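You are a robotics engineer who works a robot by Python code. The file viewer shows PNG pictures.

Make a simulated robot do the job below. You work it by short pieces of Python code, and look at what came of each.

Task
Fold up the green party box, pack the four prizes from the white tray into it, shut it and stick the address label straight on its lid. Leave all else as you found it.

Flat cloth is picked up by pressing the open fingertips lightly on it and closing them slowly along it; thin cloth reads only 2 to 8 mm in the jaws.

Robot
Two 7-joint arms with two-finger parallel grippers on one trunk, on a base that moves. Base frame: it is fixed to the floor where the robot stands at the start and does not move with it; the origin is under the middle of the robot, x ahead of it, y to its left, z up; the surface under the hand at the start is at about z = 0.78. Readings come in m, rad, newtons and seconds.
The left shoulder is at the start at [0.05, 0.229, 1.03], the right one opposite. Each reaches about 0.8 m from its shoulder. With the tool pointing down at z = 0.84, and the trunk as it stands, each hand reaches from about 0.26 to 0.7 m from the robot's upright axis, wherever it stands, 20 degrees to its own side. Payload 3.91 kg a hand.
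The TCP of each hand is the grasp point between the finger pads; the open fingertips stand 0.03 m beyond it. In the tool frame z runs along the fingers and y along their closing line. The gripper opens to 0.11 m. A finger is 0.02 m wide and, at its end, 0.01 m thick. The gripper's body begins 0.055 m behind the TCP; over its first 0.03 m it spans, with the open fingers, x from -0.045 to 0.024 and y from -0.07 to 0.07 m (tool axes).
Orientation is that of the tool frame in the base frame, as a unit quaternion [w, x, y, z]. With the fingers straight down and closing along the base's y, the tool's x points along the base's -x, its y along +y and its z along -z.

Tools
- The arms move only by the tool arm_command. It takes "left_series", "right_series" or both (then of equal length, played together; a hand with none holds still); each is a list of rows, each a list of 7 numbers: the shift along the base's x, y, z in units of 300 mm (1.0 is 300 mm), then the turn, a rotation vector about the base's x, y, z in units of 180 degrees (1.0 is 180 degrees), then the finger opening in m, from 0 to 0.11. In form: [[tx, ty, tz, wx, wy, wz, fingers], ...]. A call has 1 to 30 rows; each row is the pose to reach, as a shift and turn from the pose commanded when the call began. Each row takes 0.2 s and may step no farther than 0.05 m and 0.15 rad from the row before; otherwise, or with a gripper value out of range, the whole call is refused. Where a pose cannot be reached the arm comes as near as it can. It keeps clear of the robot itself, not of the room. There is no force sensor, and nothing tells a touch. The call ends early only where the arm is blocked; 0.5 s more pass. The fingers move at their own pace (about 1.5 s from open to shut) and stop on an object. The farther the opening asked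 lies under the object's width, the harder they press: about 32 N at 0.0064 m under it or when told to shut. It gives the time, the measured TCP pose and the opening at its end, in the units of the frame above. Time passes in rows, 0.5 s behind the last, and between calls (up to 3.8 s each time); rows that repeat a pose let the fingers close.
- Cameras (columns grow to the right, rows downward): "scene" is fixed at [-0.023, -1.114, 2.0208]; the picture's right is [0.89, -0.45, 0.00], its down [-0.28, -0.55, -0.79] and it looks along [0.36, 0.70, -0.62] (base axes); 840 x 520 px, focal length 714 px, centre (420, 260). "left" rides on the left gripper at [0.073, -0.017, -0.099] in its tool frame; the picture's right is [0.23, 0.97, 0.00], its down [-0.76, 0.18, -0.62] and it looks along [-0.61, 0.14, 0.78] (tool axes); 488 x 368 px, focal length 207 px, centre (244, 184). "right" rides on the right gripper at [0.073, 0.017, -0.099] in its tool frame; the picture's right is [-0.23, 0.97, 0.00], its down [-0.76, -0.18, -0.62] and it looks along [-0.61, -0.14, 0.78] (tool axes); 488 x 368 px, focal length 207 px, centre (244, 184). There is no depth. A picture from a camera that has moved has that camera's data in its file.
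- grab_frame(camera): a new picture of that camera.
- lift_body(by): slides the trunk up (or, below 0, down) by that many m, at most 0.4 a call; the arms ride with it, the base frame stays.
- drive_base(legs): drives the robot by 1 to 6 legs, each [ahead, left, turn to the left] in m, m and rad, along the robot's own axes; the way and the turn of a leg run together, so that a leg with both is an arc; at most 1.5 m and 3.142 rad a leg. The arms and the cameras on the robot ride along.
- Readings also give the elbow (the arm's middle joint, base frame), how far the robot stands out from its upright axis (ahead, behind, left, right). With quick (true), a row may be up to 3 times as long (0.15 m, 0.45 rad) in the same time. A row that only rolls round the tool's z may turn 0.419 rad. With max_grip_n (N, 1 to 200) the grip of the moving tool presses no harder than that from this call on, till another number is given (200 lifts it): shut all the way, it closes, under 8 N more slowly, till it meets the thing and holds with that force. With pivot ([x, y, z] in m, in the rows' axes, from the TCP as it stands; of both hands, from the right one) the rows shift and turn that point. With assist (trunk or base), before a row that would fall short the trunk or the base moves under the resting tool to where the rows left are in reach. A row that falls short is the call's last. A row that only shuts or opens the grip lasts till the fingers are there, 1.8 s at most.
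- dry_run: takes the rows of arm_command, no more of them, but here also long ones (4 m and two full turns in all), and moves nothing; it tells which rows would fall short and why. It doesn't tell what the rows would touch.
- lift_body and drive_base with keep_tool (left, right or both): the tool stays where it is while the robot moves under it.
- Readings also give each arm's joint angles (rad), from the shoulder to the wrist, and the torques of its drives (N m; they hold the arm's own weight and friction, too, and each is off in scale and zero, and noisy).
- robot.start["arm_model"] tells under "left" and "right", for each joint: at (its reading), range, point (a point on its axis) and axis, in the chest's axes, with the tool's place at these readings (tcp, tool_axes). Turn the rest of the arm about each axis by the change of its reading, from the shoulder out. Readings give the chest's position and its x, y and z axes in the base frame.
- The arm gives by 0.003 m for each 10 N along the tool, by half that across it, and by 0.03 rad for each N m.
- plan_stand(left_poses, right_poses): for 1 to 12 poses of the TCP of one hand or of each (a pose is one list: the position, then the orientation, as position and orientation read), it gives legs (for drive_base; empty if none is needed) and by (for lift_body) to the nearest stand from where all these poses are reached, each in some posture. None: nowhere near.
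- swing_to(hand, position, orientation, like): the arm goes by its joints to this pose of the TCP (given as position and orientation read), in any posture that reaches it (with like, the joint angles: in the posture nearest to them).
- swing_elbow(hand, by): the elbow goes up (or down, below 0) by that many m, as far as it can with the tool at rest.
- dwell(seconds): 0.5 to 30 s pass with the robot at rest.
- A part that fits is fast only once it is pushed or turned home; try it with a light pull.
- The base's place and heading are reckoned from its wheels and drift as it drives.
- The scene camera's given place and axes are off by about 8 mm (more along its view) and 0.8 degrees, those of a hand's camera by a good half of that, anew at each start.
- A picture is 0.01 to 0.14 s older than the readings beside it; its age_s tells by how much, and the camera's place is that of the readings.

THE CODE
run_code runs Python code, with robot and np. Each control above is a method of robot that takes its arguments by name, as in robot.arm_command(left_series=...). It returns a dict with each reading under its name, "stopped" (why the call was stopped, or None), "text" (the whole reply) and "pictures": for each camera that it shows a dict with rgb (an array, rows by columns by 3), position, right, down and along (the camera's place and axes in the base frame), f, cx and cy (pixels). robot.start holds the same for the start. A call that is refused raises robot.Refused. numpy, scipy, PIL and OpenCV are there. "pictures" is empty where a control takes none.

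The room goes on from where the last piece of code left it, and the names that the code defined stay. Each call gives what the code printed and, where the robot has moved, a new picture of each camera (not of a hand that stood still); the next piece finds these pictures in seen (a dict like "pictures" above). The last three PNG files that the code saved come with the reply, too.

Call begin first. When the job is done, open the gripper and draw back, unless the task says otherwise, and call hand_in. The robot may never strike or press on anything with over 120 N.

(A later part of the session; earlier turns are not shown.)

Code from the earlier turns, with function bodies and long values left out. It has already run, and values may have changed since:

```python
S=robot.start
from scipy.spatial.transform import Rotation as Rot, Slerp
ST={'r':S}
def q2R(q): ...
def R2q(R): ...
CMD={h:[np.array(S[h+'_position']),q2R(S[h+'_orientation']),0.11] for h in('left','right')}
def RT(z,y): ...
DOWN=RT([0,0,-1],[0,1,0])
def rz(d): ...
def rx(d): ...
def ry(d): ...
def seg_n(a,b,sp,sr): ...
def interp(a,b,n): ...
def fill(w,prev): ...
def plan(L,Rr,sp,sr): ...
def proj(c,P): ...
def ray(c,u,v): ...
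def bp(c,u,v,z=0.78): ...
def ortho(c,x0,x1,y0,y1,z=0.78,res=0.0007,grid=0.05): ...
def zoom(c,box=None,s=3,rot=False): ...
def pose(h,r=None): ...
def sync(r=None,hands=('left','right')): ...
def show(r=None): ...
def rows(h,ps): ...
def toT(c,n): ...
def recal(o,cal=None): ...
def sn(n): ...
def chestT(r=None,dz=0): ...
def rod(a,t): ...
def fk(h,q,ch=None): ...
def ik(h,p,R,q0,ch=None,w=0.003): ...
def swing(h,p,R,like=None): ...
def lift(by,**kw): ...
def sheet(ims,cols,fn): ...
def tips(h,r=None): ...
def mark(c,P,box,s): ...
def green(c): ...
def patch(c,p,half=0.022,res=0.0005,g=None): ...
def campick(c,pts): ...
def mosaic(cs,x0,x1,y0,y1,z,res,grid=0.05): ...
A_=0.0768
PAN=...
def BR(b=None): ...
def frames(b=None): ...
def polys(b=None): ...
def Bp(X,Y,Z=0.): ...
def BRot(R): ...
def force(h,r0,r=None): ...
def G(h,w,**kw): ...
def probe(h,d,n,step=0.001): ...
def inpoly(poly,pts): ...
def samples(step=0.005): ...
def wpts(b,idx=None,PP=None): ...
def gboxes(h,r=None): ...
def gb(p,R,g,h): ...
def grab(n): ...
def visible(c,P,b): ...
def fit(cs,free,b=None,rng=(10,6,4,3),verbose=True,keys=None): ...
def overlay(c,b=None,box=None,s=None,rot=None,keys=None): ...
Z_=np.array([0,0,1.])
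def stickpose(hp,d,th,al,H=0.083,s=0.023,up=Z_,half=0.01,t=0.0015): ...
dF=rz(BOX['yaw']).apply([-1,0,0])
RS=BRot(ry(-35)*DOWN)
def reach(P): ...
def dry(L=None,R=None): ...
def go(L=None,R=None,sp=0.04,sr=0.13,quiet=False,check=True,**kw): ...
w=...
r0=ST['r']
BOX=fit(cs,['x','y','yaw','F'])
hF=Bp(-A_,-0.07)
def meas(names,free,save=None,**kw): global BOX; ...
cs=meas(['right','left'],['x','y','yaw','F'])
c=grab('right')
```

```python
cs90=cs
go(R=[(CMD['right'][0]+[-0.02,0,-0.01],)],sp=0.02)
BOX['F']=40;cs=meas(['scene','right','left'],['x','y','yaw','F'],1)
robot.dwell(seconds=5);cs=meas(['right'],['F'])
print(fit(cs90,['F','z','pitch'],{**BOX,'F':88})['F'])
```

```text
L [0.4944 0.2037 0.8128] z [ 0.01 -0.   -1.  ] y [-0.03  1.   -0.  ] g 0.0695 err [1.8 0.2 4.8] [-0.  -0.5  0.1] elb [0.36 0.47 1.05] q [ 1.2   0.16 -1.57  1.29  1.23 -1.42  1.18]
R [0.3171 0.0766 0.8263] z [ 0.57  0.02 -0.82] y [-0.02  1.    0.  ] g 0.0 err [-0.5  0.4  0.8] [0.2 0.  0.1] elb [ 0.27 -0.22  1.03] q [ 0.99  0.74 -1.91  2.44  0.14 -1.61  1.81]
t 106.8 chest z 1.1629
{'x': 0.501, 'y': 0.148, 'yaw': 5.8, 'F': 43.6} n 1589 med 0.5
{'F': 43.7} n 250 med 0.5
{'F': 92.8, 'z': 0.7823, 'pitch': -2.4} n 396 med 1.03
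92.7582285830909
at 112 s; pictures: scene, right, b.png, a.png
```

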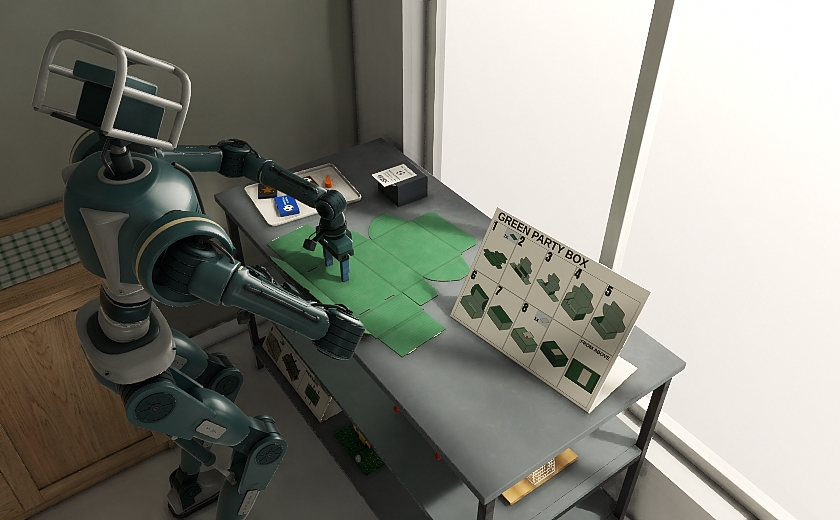

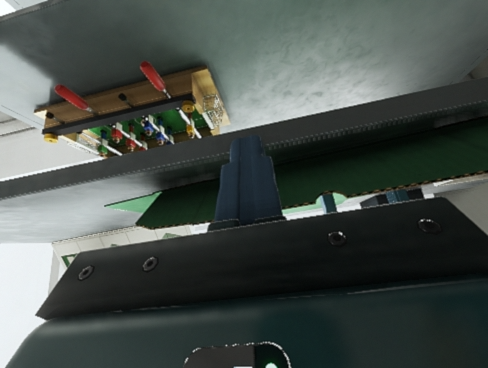

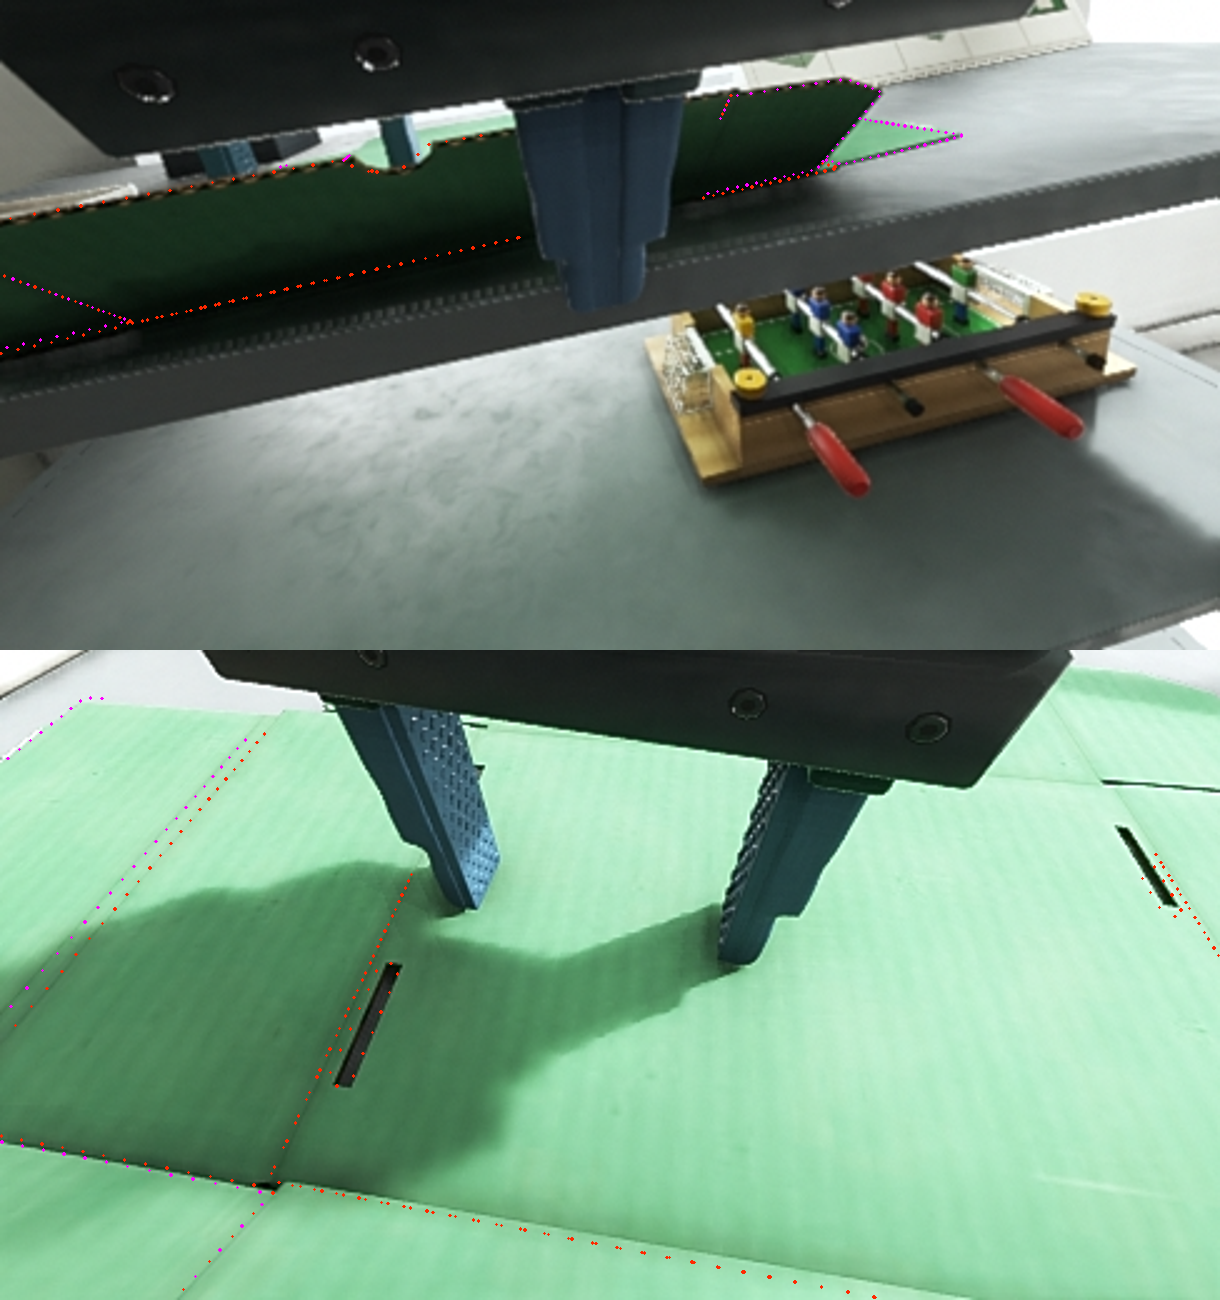

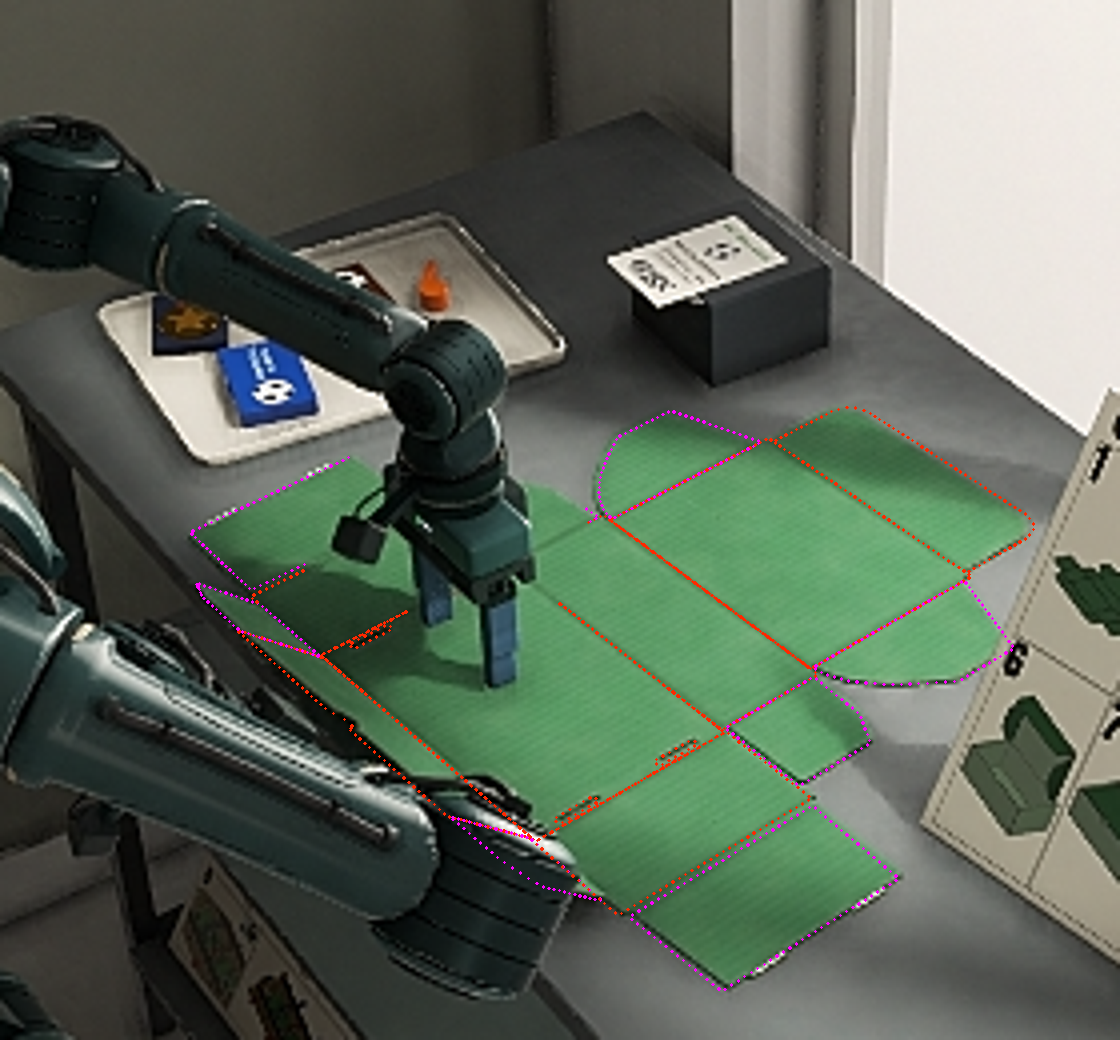

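```python
def pinchpose(hp,d,th,r,xdir,up=Z_,t=0.0):
    d=np.array(d,float);th=np.radians(th);f=d*np.cos(th)+up*np.sin(th);n=d*np.sin(th)-up*np.cos(th)
    return hp+f*r+n*t,RT(-f,np.cross(-f,xdir))
def ax(): return rz(BOX['yaw']).apply([1,0,0]),rz(BOX['yaw']).apply([0,1,0])
go(L=[(CMD['left'][0]+[0,0,0.03],),(CMD['left'][0]+[0,0.05,0.10],),([0.47,0.40,0.92],rz(-90)*DOWN,0.11)],quiet=True)
eX,eY=ax();hF=Bp(-A_,-0.03,-0.001)
w=[(CMD['right'][0]+[-0.01,0.02,0.03],None,0.03),(*pinchpose(hF,-eX,50,0.15,-eY),0.04),pinchpose(hF,-eX,44,0.125,-eY),pinchpose(hF,-eX,44,0.065,-eY)]
dry(R=w+[pinchpose(hF,-eX,t,0.065,-eY) for t in range(50,151,10)])
```

```text
right hand would fall short: row 6, 7, 8, 9, 10, 11, 29, 30 (row 6: joint 4 at its end (1 is at the shoulder); short by 0.003 m and 0.07 rad; no clear posture reaches the last pose from here; it does with the base 0.1 m ahead and 0.0 to the left; it does with the tool turned by [0.122, -0.506, 0.0] rad about the base axes; with assist the robot looks for a place from which the rows are in reach)
at 116 s; pictures: scene, left
```

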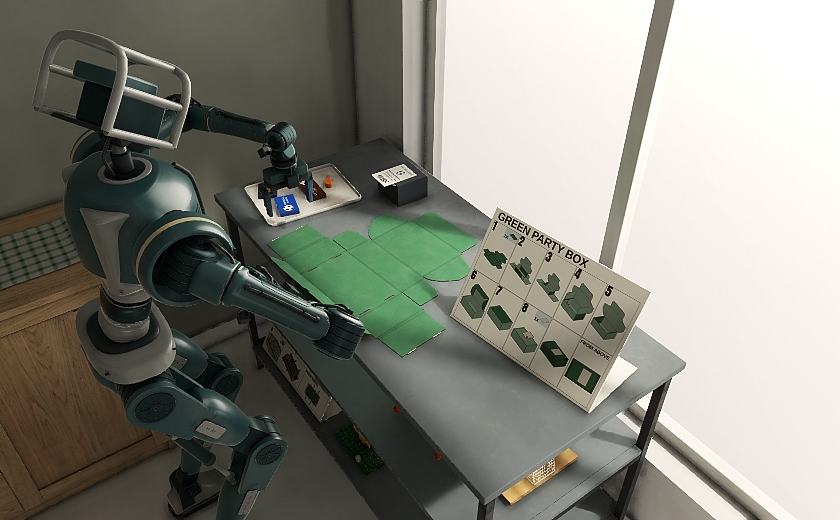

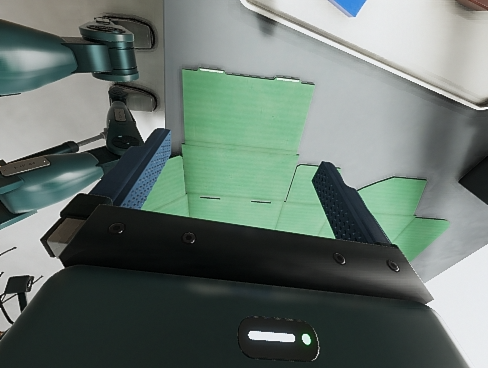

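```python
def pinchpose(hp,d,th,r,xdir,beta=0,up=Z_,t=0.0):
    # beta>0 leans the body toward xdir (camera side)
    d=np.array(d,float);xdir=np.array(xdir,float);th=np.radians(th);b=np.radians(beta);f=d*np.cos(th)+up*np.sin(th);n=d*np.sin(th)-up*np.cos(th)
    return hp+f*r+n*t,RT(-(f*np.cos(b)+xdir*np.sin(b)),np.cross(-f,xdir))
for xd,be in((-eY,20),(-eY,28),(eY,-25),(eY,-35)):
    p,R=pinchpose(hF,-eX,50,0.068,xd,be);a=-R.apply([0,0,1])
    w=[(CMD['right'][0]+[0,0.02,0.02],None,0.03),(p+a*0.06,R,0.04),(p,)]
    print(xd.round(1),be);dry(R=w+[pinchpose(hF+[-0.025*(t-50)/90,0,0],-eX,t,0.068,xd,be) for t in range(60,141,10)])
```

```text
[ 0.1 -1.  -0. ] 20
ok
[ 0.1 -1.  -0. ] 28
ok
[-0.1  1.   0. ] -25
ok
[-0.1  1.   0. ] -35
ok
at 116 s; pictures: scene
```

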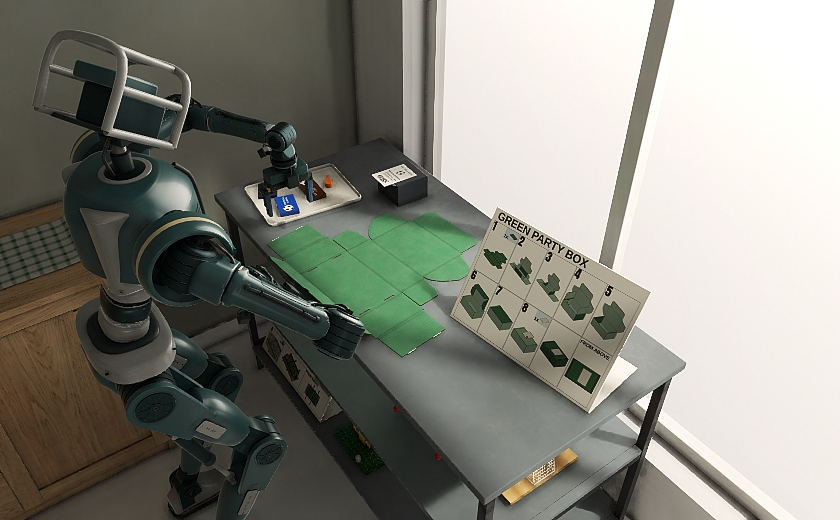

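```python
def dense(step=0.006):
    K=[];P=[]
    for k,v in PAN.items():
        pl=np.array(v[3]);lo,hi=pl.min(0),pl.max(0)
        g=np.array([(x,y) for x in np.arange(lo[0]+.002,hi[0],step) for y in np.arange(lo[1]+.002,hi[1],step)]);g=g[inpoly(pl,g)]
        e=np.concatenate([np.linspace(pl[i],pl[(i+1)%len(pl)],max(2,int(np.linalg.norm(pl[i]-pl[(i+1)%len(pl)])/0.003))) for i in range(len(pl))])
        g=np.r_[g,e];K+=[k]*len(g);P.append(np.c_[g,np.zeros(len(g))])
    return np.array(K),np.concatenate(P)
DK,DP=dense()
def dpts(b=None):
    T=frames(b);o=np.zeros_like(DP)
    for k in T: m=DK==k;o[m]=DP[m]@T[k][0].T+T[k][1]
    return o
PN=['tip+','tip-','fin+','fin-','rail','body','wrist','cam']
def bdist(bx,P):
    p,R,lo,hi=bx;L=(P-p)@R;q=np.maximum(lo-L,L-hi);return np.linalg.norm(np.maximum(q,0),axis=1)+np.minimum(q.max(1),0)
def corners(bx,n=2):
    p,R,lo,hi=bx;return p+np.array([[x,y,z] for x in np.linspace(lo[0],hi[0],n) for y in np.linspace(lo[1],hi[1],n) for z in np.linspace(lo[2],hi[2],n)])@R.T
def clear(h,poses,bs=None,lim=0.012,other=None):
    res={}
    P=None
    for i,(p,R,g) in enumerate(poses):
        if P is None or isinstance(bs,list): P=dpts(bs[i] if isinstance(bs,list) else bs)
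        for j,bx in enumerate(gb(p,R,g,h)):
            d=bdist(bx,P)
            for k in set(DK[d<lim]):
                v=d[DK==k].min();key=(PN[j],str(k))
                if v<res.get(key,(1,))[0]: res[key]=(v,i)
            C=corners(bx,4);m=C[:,0]>0.375
            if m.any():
                v=C[m,2].min()-0.781
                if v<lim and v<res.get((PN[j],'table'),(1,))[0]: res[(PN[j],'table')]=(v,i)
            if other is not None:
                o=other[i] if isinstance(other[0],(list,tuple)) else other
                for jj,ob in enumerate(gb(*o,'left' if h=='right' else 'right')):
                    v=bdist(ob,C).min();key=(PN[j],'other '+PN[jj])
                    if v<0.025 and v<res.get(key,(1,))[0]: res[key]=(v,i)
    print('clear:',', '.join('%s/%s %.0fmm@%d'%(a,b,v*1000,i) for (a,b),(v,i) in sorted(res.items(),key=lambda x:x[1][0])) or 'free','of',len(poses))
def chk(h,w,**kw):
    P=plan(w if h=='left' else None,w if h=='right' else None,0.01,0.1)[h]
    clear(h,P,other=CMD['left' if h=='right' else 'right'],**kw);return dry(**{h[0].upper():w})
p,R=pinchpose(hF,-eX,46,0.068,-eY,22);a=-R.apply([0,0,1])
w=[([0.315,0.09,0.868],None,0.02),(p+a*0.06,R,0.036),(p,)]
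if not chk('right',w):
    go(R=w,sp=0.02)
    go(L=[([0.46,0.36,0.90],rz(-90)*ry(-30)*DOWN)])
    cs=meas(['scene','right','left'],['x','y','yaw','F'],1)
```

```text
clear: tip+/table 7mm@28 of 29
right hand would fall short: row 2, 3, 4, 5, 6, 7, 8, 9, 10, 11, 12, 13, 14 (row 2: joint 4 at its end (1 is at the shoulder); short by 0.006 m and 0.0 rad; another posture of the arm reaches the last pose; with assist the robot looks for a place from which the rows are in reach)
at 116 s; pictures: scene
```

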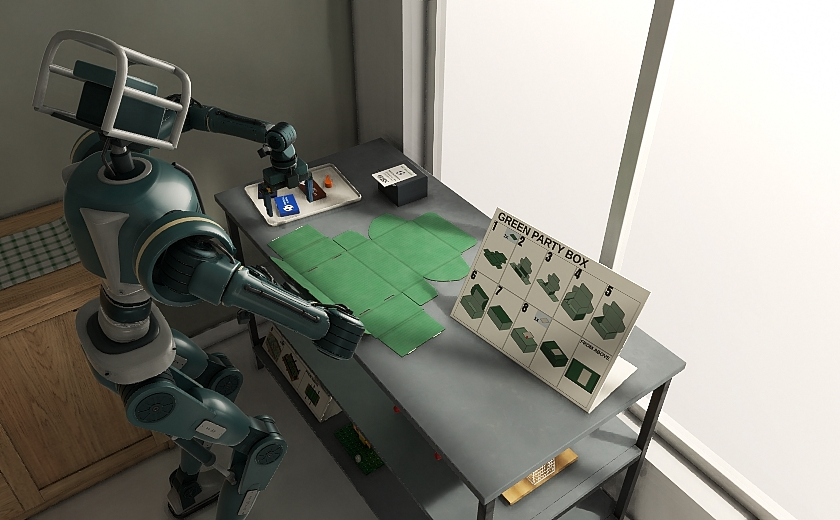

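```python
hF=Bp(-A_,0.028,-0.001)
p,R=pinchpose(hF,-eX,48,0.068,-eY,25);a=-R.apply([0,0,1])
w=[([0.315,0.13,0.85],None,0.02),(p+a*0.056,R,0.04),(p,)]
dry(R=w+[pinchpose(hF+[-0.025*(t-50)/90,0,0],-eX,t,0.068,-eY,25) for t in range(60,141,10)])
if not chk('right',w):
    go(R=w,sp=0.02)
    go(L=[([0.46,0.40,0.90],rz(-90)*ry(-30)*DOWN)])
    cs=meas(['scene','right','left'],['x','y','yaw','F'],1)
```

```text
ok
clear: tip-/F 4mm@15, tip+/table 7mm@29 of 30
ok
L [0.4707 0.4012 0.9204] z [-0. -0. -1.] y [ 1.  0. -0.] g 0.1099 err [0.7 1.2 0.4] [-0.1  0.1  0.2] elb [0.3  0.64 1.12] q [ 1.39  0.8  -1.5   1.82  1.44 -1.54 -0.56]
R [0.3762 0.1655 0.8327] z [ 0.55  0.49 -0.68] y [-0.74 -0.08 -0.67] g 0.04 err [-0.3  2.   0.7] [0.  0.3 0.4] elb [ 0.32 -0.19  1.09] q [ 1.33  0.64 -2.15  2.24 -0.01 -0.95  0.44]
t 120.3 chest z 1.1628
L [0.4603 0.4019 0.9002] z [ 0.   -0.5  -0.87] y [1. 0. 0.] g 0.1099 err [0.3 1.9 0.2] [ 0.2 -0.   0.1] elb [0.23 0.69 1.1 ] q [ 1.16  1.02 -1.36  1.81  1.74 -1.13 -0.9 ]
R [0.3762 0.1653 0.8328] z [ 0.55  0.49 -0.68] y [-0.74 -0.08 -0.67] g 0.04 err [-0.3  1.8  0.8] [0.  0.3 0.4] elb [ 0.32 -0.19  1.09] q [ 1.32  0.64 -2.15  2.24 -0.01 -0.94  0.44]
t 121.7 chest z 1.164
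{'x': 0.4994, 'y': 0.145, 'yaw': 6.6, 'F': 44.2} n 2610 med 0.49
at 122 s; pictures: scene, right, left, b.png, a.png
```

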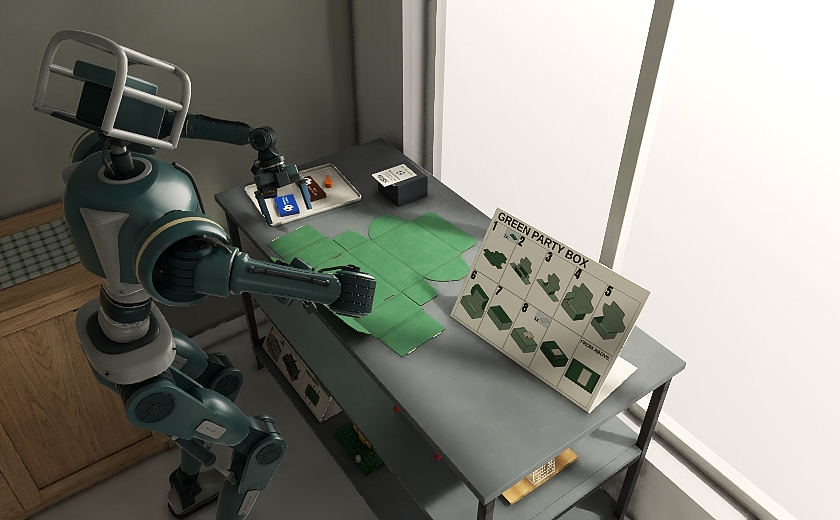

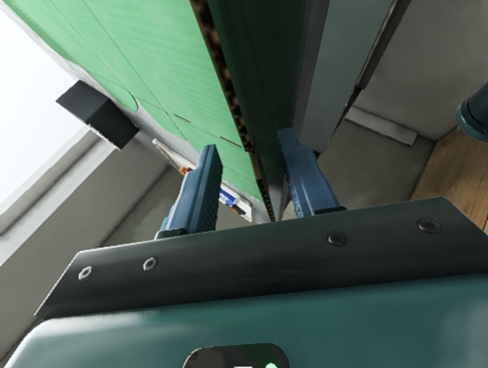

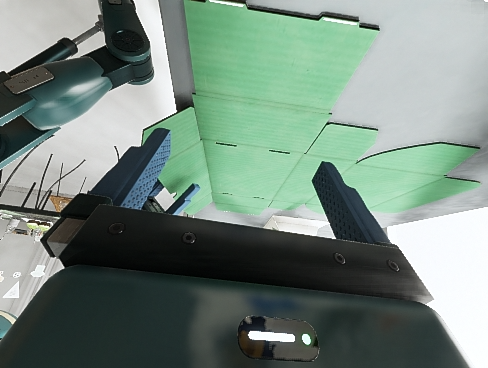

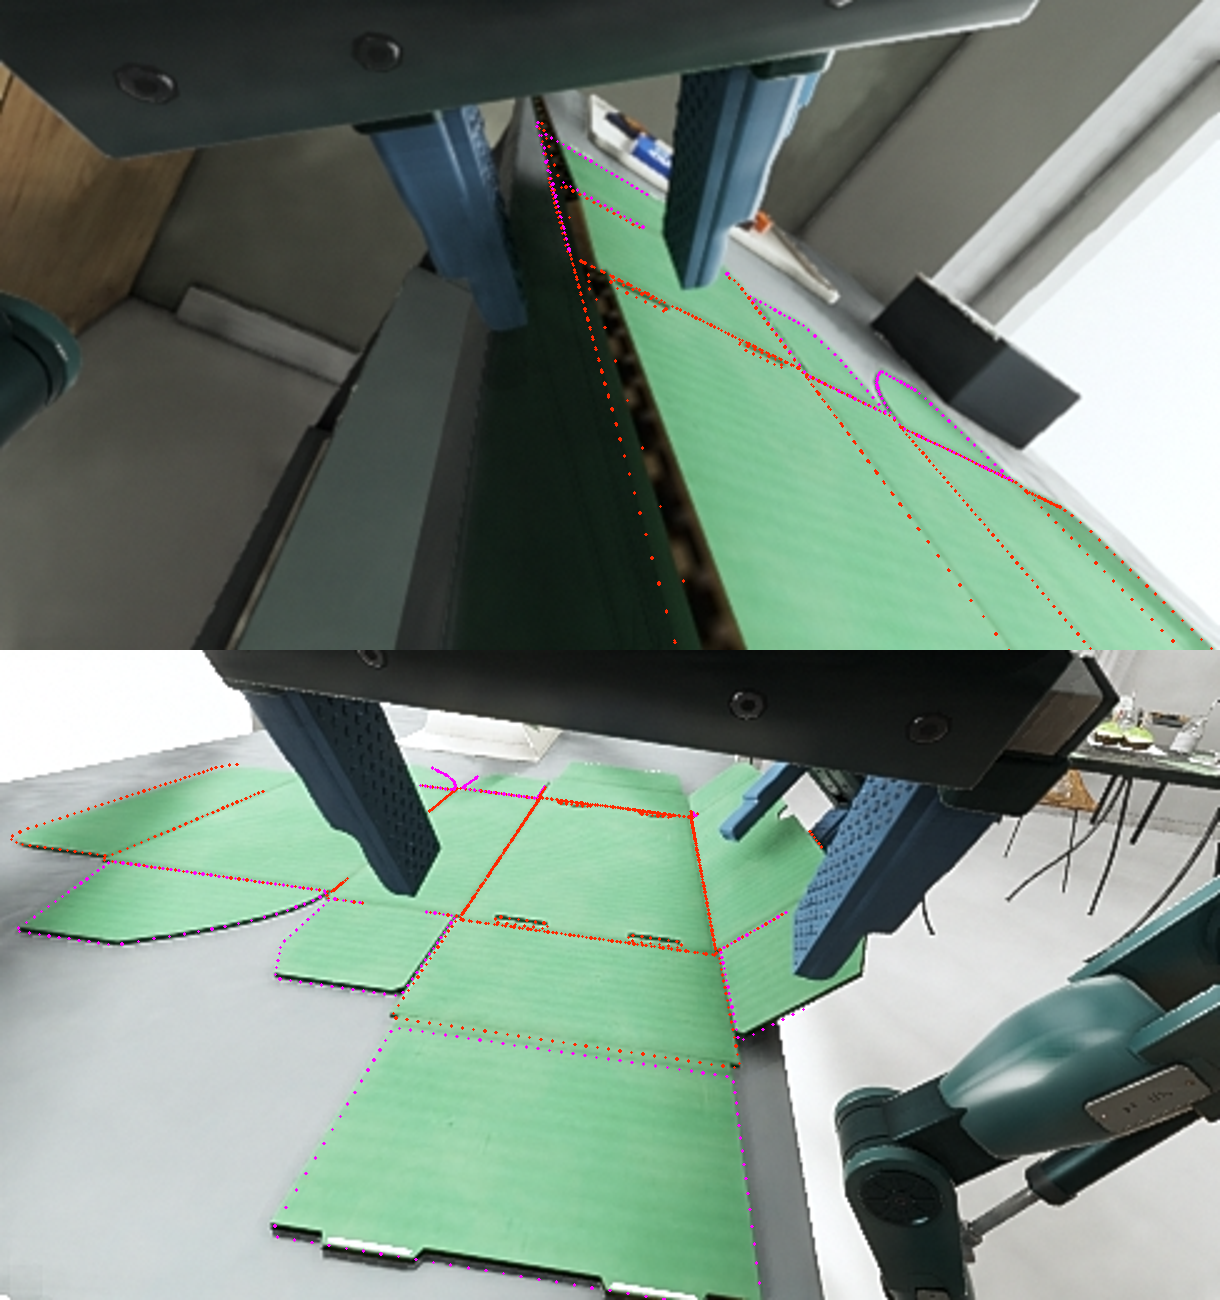

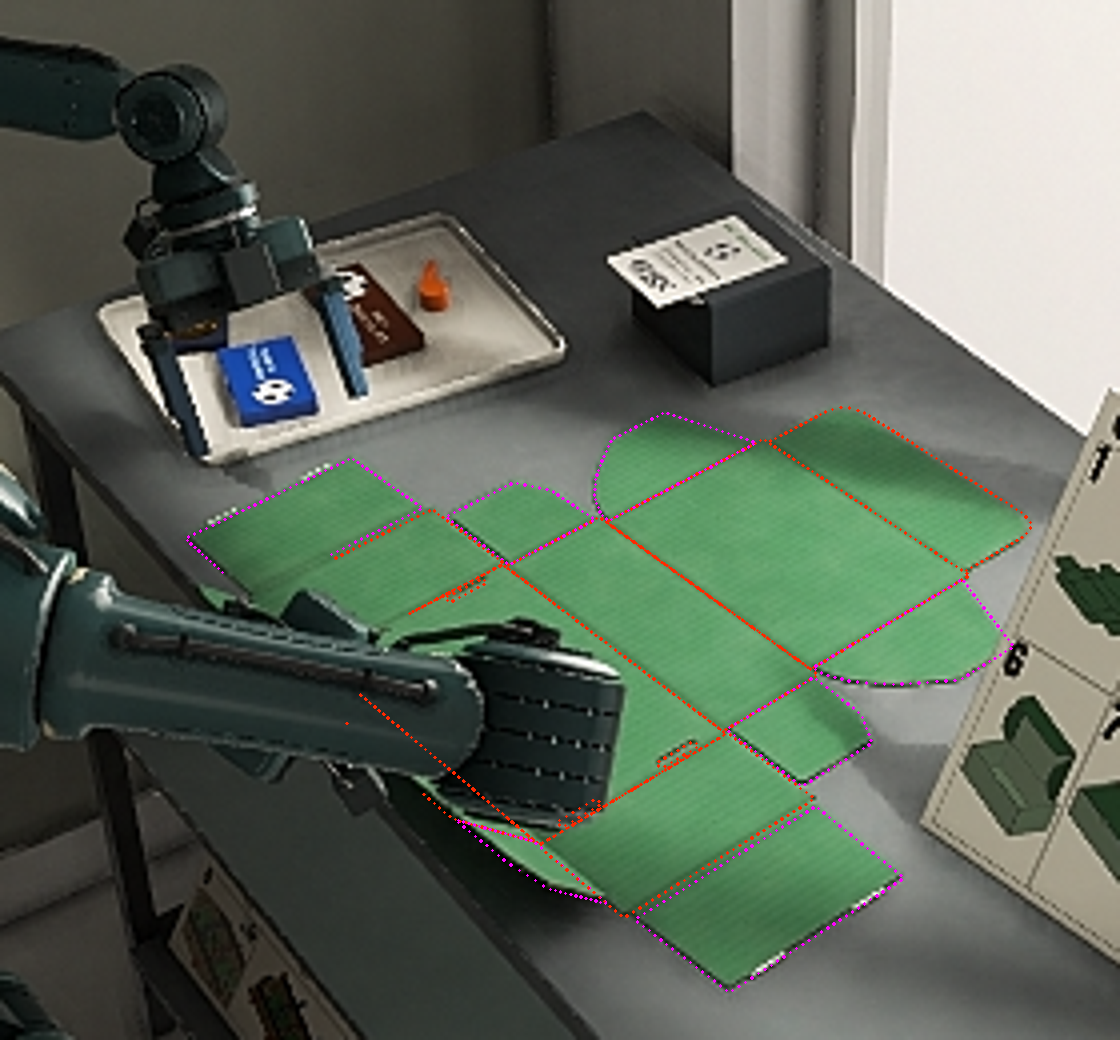

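```python
ZT=0.7815;BOX['z']=ZT
def grip(h,g,n=2,**kw):
    for i in range(n):
        r=robot.arm_command(**{h+'_series':rows(h,[[CMD[h][0],CMD[h][1],g]])},**kw);ST['r']=r;CMD[h][2]=g
        if i==0 and abs(r[h+'_grip_width']-g)<0.001: break
    print(h,'grip',r[h+'_grip_width']);return r
def attach(h,k,b=None):
    R,t=frames(b)[k];p,Rt=CMD[h][0],CMD[h][1];return (k,R.T@(p-t),Rot.from_matrix(R.T)*Rt)
def carried(att,b):
    k,pl,Rl=att;R,t=frames(b)[k];return (R@pl+t,Rot.from_matrix(R)*Rl)
def lerp(b0,ch,n):
    return [{**b0,**{k:b0[k]+(v-b0[k])*i/n for k,v in ch.items()}} for i in range(1,n+1)]
def fold(h,att,ch,n,sp=0.015,sr=0.09,do=True,**kw):
    global BOX
    bs=lerp(BOX,ch,n);w=[carried(att,b) for b in bs]
    if not do: clear(h,[(*x,CMD[h][2]) for x in w],bs,other=CMD['left' if h=='right' else 'right']);return dry(**{h[0].upper():w})
    G(h,w,sp=sp,sr=sr,**kw);BOX=bs[-1]
grip('right',0.0)
BOX['F']=48;BOX['yaw']=5.8
att=attach('right','F');r0=ST['r']
fold('right',att,dict(F=100,yaw=0,x=0.485),11)
print(np.array(ST['r']['right_joint torques'])-r0['right_joint torques'])
cs=meas(['scene','right','left'],['x','y','yaw','F'],1)
```

```text
right grip 0.0026
L [0.4603 0.4019 0.9002] z [ 0.   -0.5  -0.87] y [ 1.  0. -0.] g 0.1099 err [0.3 1.9 0.2] [0.3 0.  0. ] elb [0.23 0.69 1.1 ] q [ 1.16  1.02 -1.36  1.81  1.73 -1.13 -0.9 ]
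R [0.4216 0.178  0.8486] z [-0.16  0.42 -0.89] y [-0.99 -0.01  0.17] g 0.0026 err [0.4 2.1 1.6] [-0.1 -0.1  0.5] elb [ 0.35 -0.15  1.15] q [ 1.57  0.49 -2.04  1.73  1.9  -0.78 -0.53]
t 125.7 chest z 1.1639
[ 1.65  0.54  0.08 -2.22  1.03  0.11  0.11]
{'x': 0.487, 'y': 0.1444, 'yaw': 0.7, 'F': 99.3} n 2098 med 0.5
at 126 s; pictures: scene, right, b.png, a.png
```

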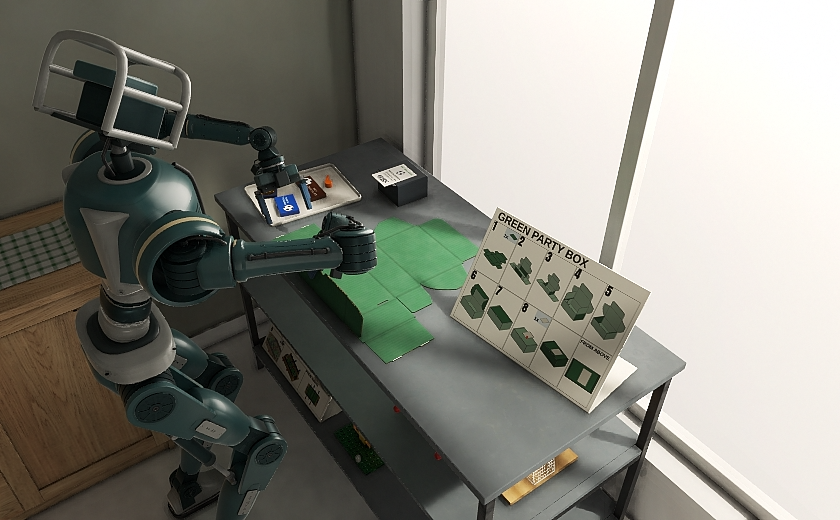

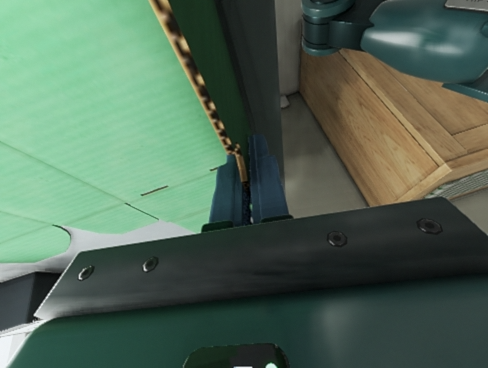

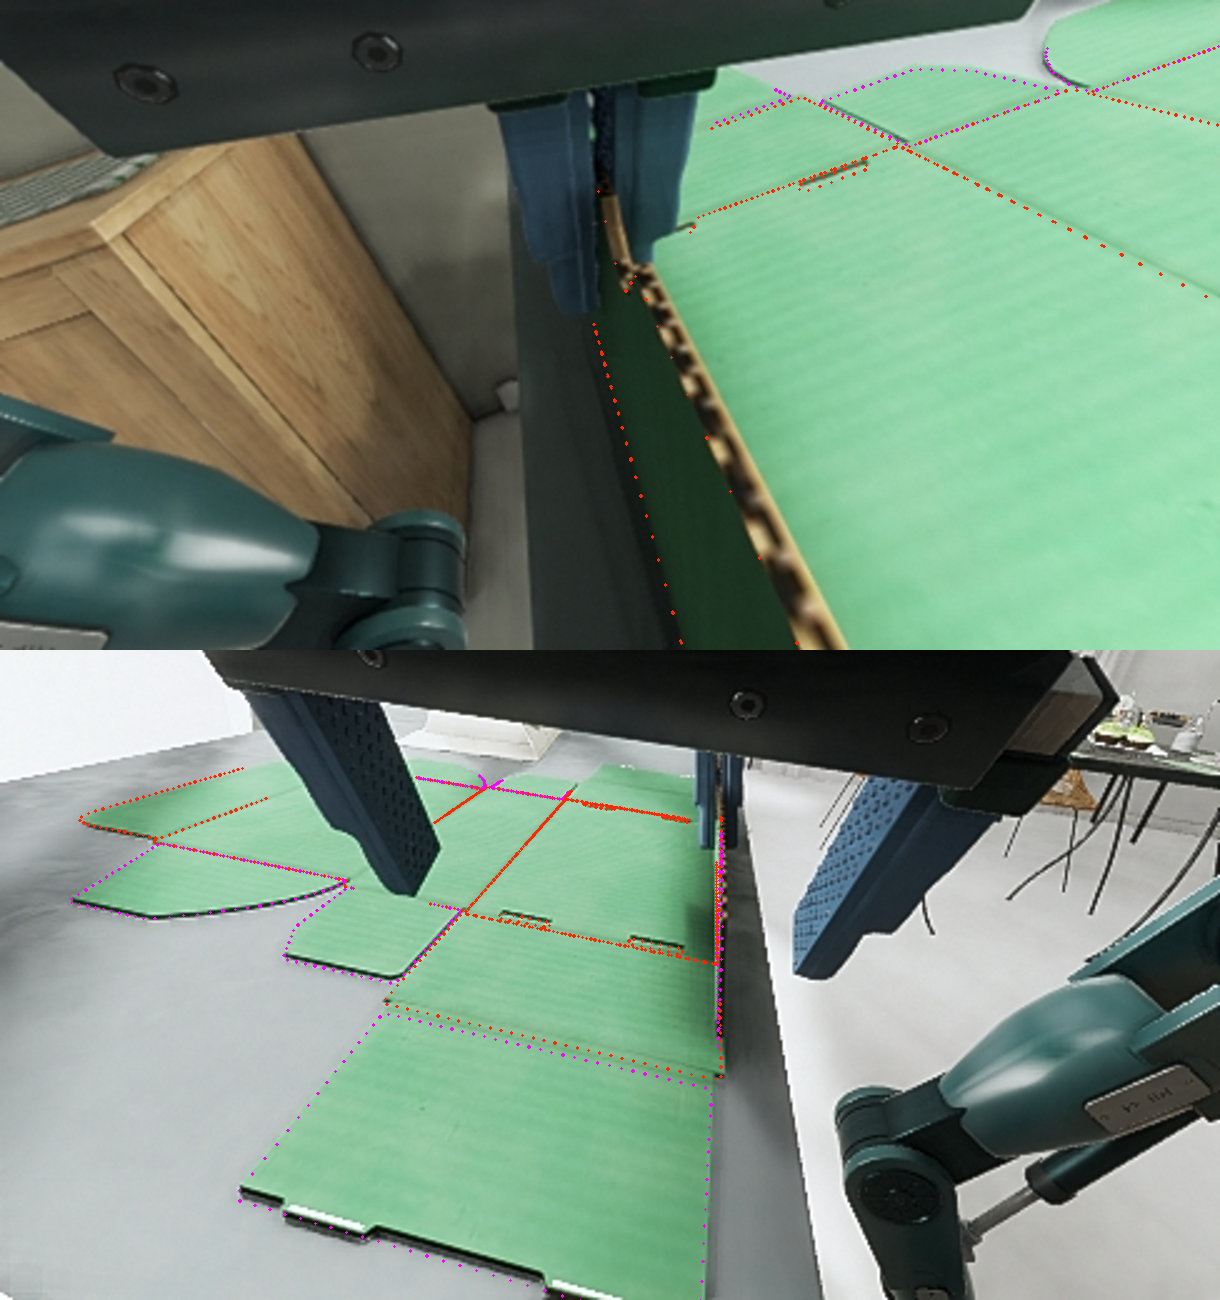

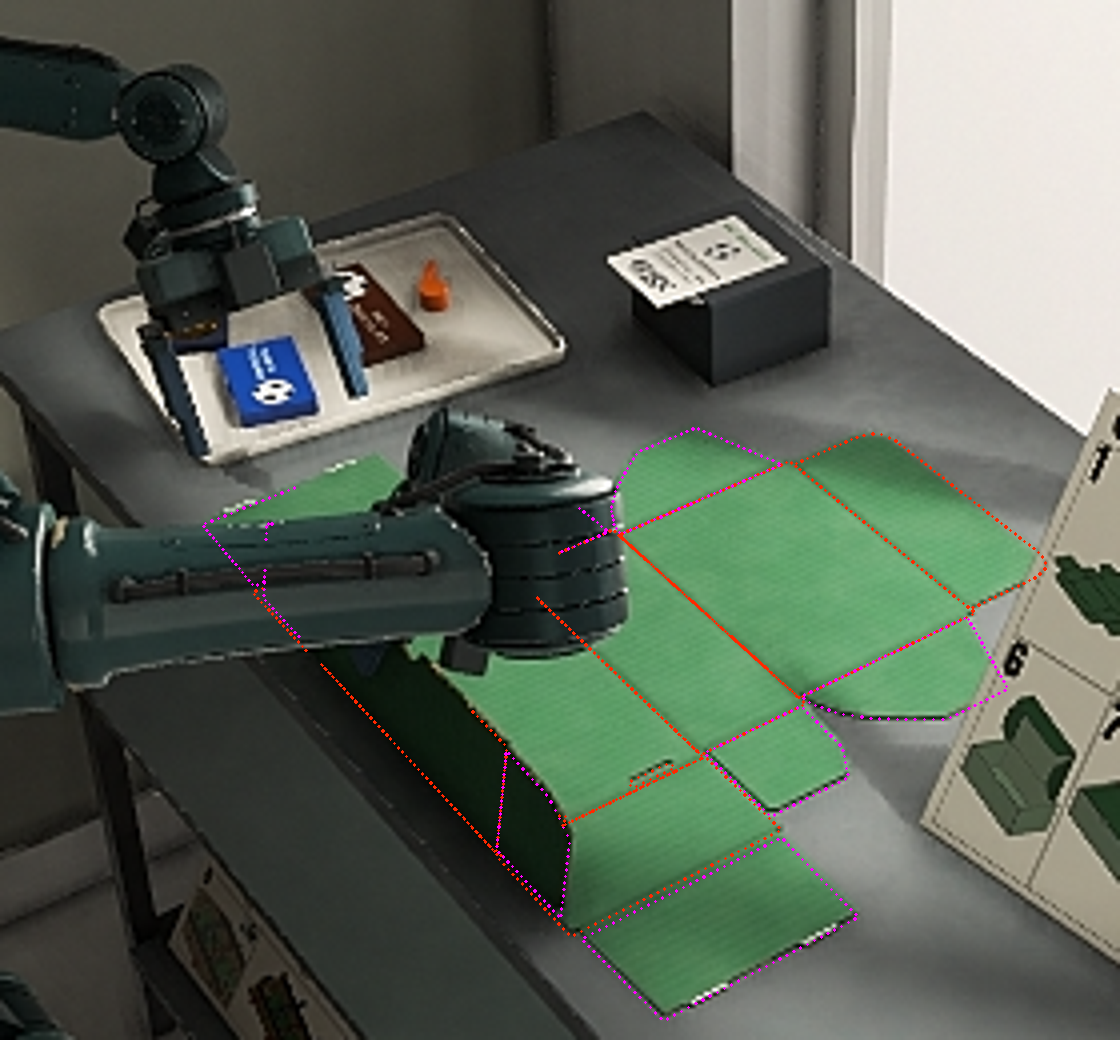

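```python
BOX.update(x=0.485,y=0.145,yaw=0,F=100)
fold('right',att,dict(F=128),6)
b=fit([grab('left'),grab('scene')],['x','y','yaw','F'])
fold('right',att,dict(F=85),8)
grip('right',0.05)
cs=meas(['scene','right','left'],['x','y','yaw','F'],1)
```

```text
L [0.4601 0.4018 0.9006] z [ 0.   -0.5  -0.87] y [ 1.  0. -0.] g 0.1099 err [0.1 1.8 0.6] [0.3 0.  0. ] elb [0.23 0.69 1.1 ] q [ 1.16  1.02 -1.36  1.81  1.73 -1.13 -0.9 ]
R [0.4503 0.1768 0.8354] z [-0.56  0.42 -0.71] y [-0.79 -0.    0.62] g 0.0026 err [-0.1  0.9  2.1] [0.  0.1 0.3] elb [ 0.36 -0.1   1.09] q [ 1.36  0.3  -1.89  1.12  2.36 -1.32 -0.85]
t 127.2 chest z 1.1636
{'x': 0.4841, 'y': 0.1419, 'yaw': 0.2, 'F': 127.8} n 1732 med 0.42
L [0.4604 0.4001 0.8985] z [ 0.   -0.5  -0.87] y [ 1.  0. -0.] g 0.1099 err [ 0.4  0.1 -1.5] [0.3 0.  0. ] elb [0.23 0.69 1.1 ] q [ 1.17  1.02 -1.38  1.81  1.74 -1.12 -0.9 ]
R [0.4024 0.1767 0.8498] z [ 0.07  0.43 -0.9 ] y [-1.    0.   -0.08] g 0.0026 err [-1.3  0.9  1.7] [ 0.3  0.3 -0. ] elb [ 0.35 -0.16  1.17] q [ 1.64  0.52 -2.15  1.97  1.35 -0.61 -0.06]
t 130.9 chest z 1.1632
right grip 0.0502
{'x': 0.4842, 'y': 0.142, 'yaw': 0.0, 'F': 86.3} n 2252 med 0.49
at 132 s; pictures: scene, right, b.png, a.png
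```

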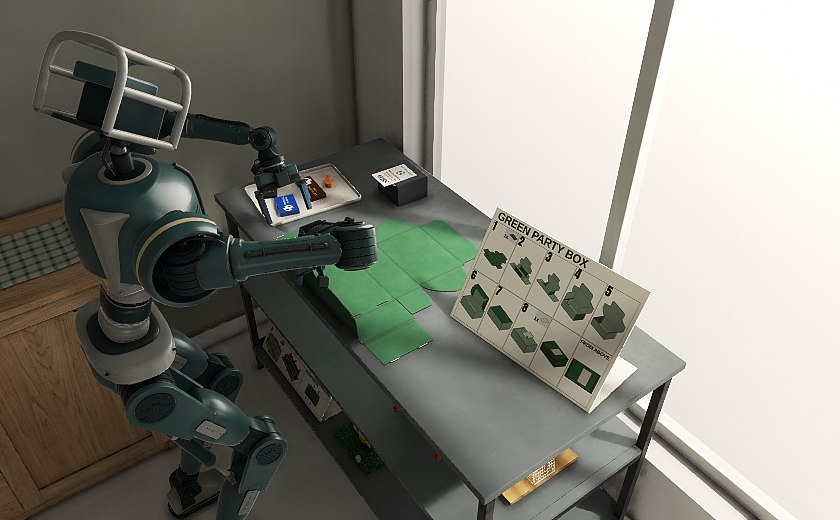

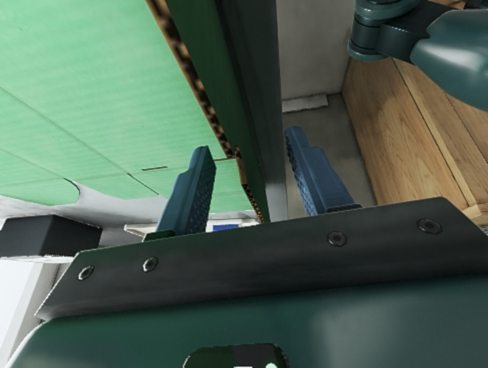

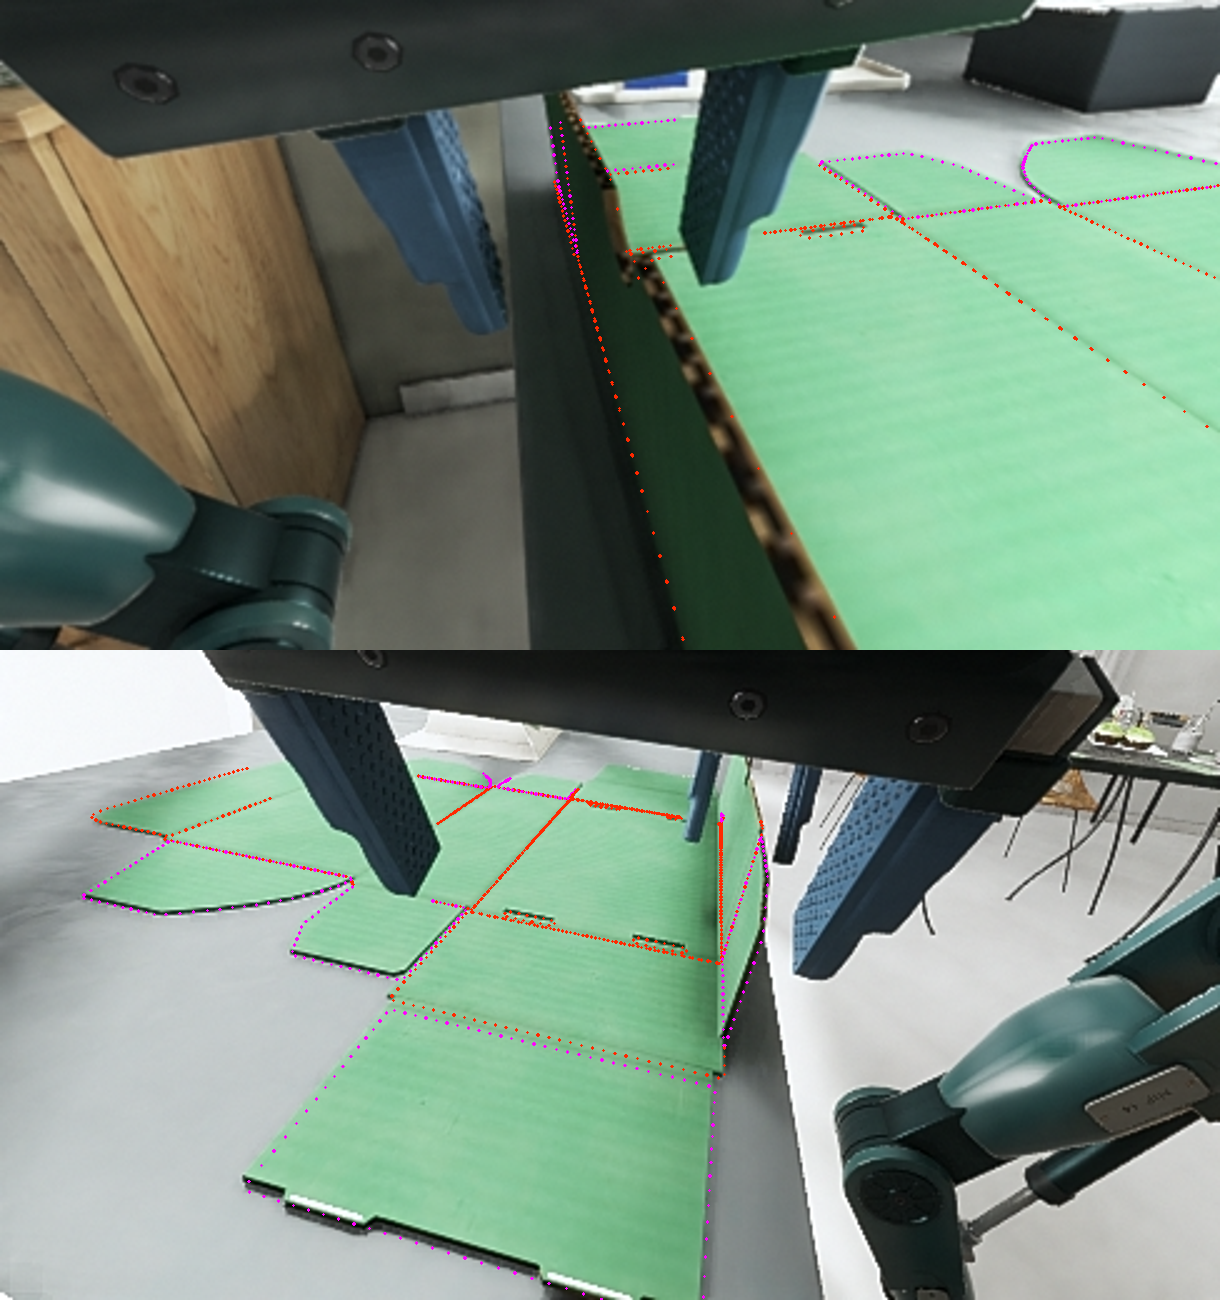

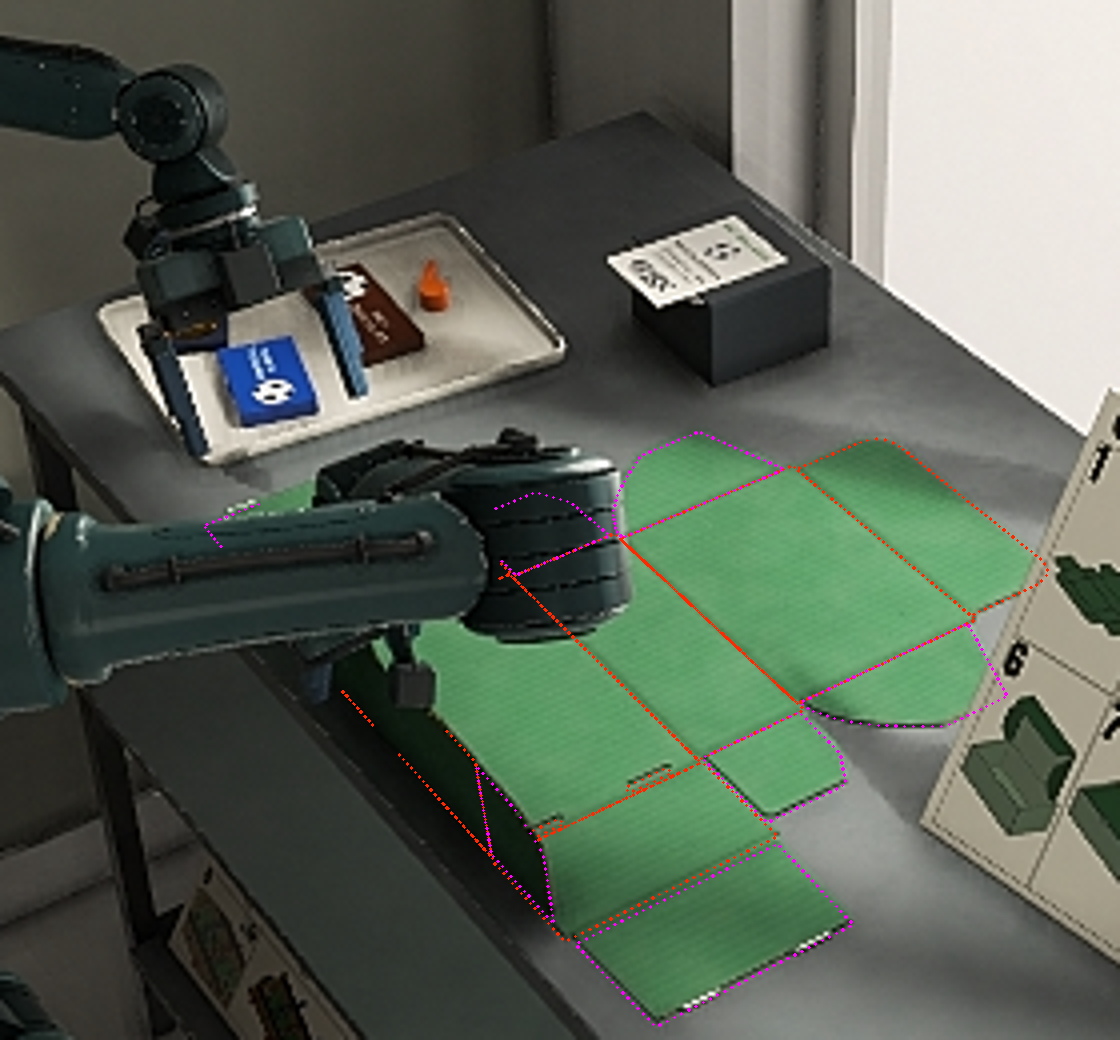

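```python
grip('right',0.0)
BOX.update(x=0.485,y=0.145,yaw=0,F=85)
fold('right',att,dict(F=130.5,x=0.478),9,quiet=True)
fold('right',att,dict(F=88),8,quiet=True)
grip('right',0.05)
cs=meas(['scene','right','left'],['x','y','yaw','F'])
a=-CMD['right'][1].apply([0,0,1])
w=[(CMD['right'][0]+a*0.08,),(Bp(0.0,-0.06,0.16),BRot(DOWN),0.06),(Bp(0.105,-0.075,0.05),)]
if not chk('right',w): go(R=w,sp=0.03)
eX,eY=ax()
RE=BRot(rx(-3)*DOWN);print(RE.as_matrix().round(3))
def padtcp(K,R,g,side):
    # TCP such that the pad's tip edge of the finger on tool side*y lies at K
    return K-R.apply([0,side*g/2,0.0305])
w=[(Bp(0.08,0.17,0.14),BRot(DOWN),0.09),(padtcp(Bp(0.11,0.196,0.012),RE,0.09,1),RE)]
if not chk('left',w): go(L=w,sp=0.03)
cs=meas(['scene','right','left'],['x','y','yaw'],1)
```

```text
right grip 0.0027
right grip 0.05
{'x': 0.4779, 'y': 0.1422, 'yaw': 0.0, 'F': 87.7} n 2235 med 0.5
clear: free of 41
ok
L [0.4604 0.4013 0.9004] z [ 0.   -0.5  -0.87] y [1. 0. 0.] g 0.1099 err [0.4 1.3 0.4] [ 0.2 -0.   0.1] elb [0.23 0.69 1.1 ] q [ 1.18  1.02 -1.38  1.81  1.74 -1.13 -0.9 ]
R [0.5818 0.0676 0.8327] z [ 0.    0.01 -1.  ] y [-0.    1.    0.01] g 0.0603 err [-1.2  0.4  1.2] [ 0.6 -0.   0. ] elb [ 0.37 -0.1   1.16] q [ 1.59  0.31 -2.13  1.12  1.86 -1.08  0.73]
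t 145.0 chest z 1.1611
[[-1.    -0.001  0.   ]
 [-0.001  0.999 -0.052]
 [ 0.    -0.052 -0.999]]
clear: tip+/table 11mm@27 of 28
ok
L [0.588  0.2958 0.8258] z [ 0.   -0.05 -1.  ] y [-0.    1.   -0.05] g 0.0898 err [ 0.2  0.9 -0.5] [ 0. -0.  0.] elb [0.36 0.49 1.07] q [ 1.26  0.25 -1.51  0.99  1.36 -1.36  0.75]
R [0.5819 0.0674 0.8332] z [ 0.    0.01 -1.  ] y [-0.    1.    0.01] g 0.0603 err [-1.1  0.2  1.7] [ 0.6 -0.2  0. ] elb [ 0.37 -0.1   1.15] q [ 1.58  0.31 -2.13  1.12  1.85 -1.07  0.74]
t 148.8 chest z 1.1656
{'x': 0.4787, 'y': 0.1442, 'yaw': -0.2} n 1623 med 0.51
at 149 s; pictures: scene, right, left, b.png, a.png
```

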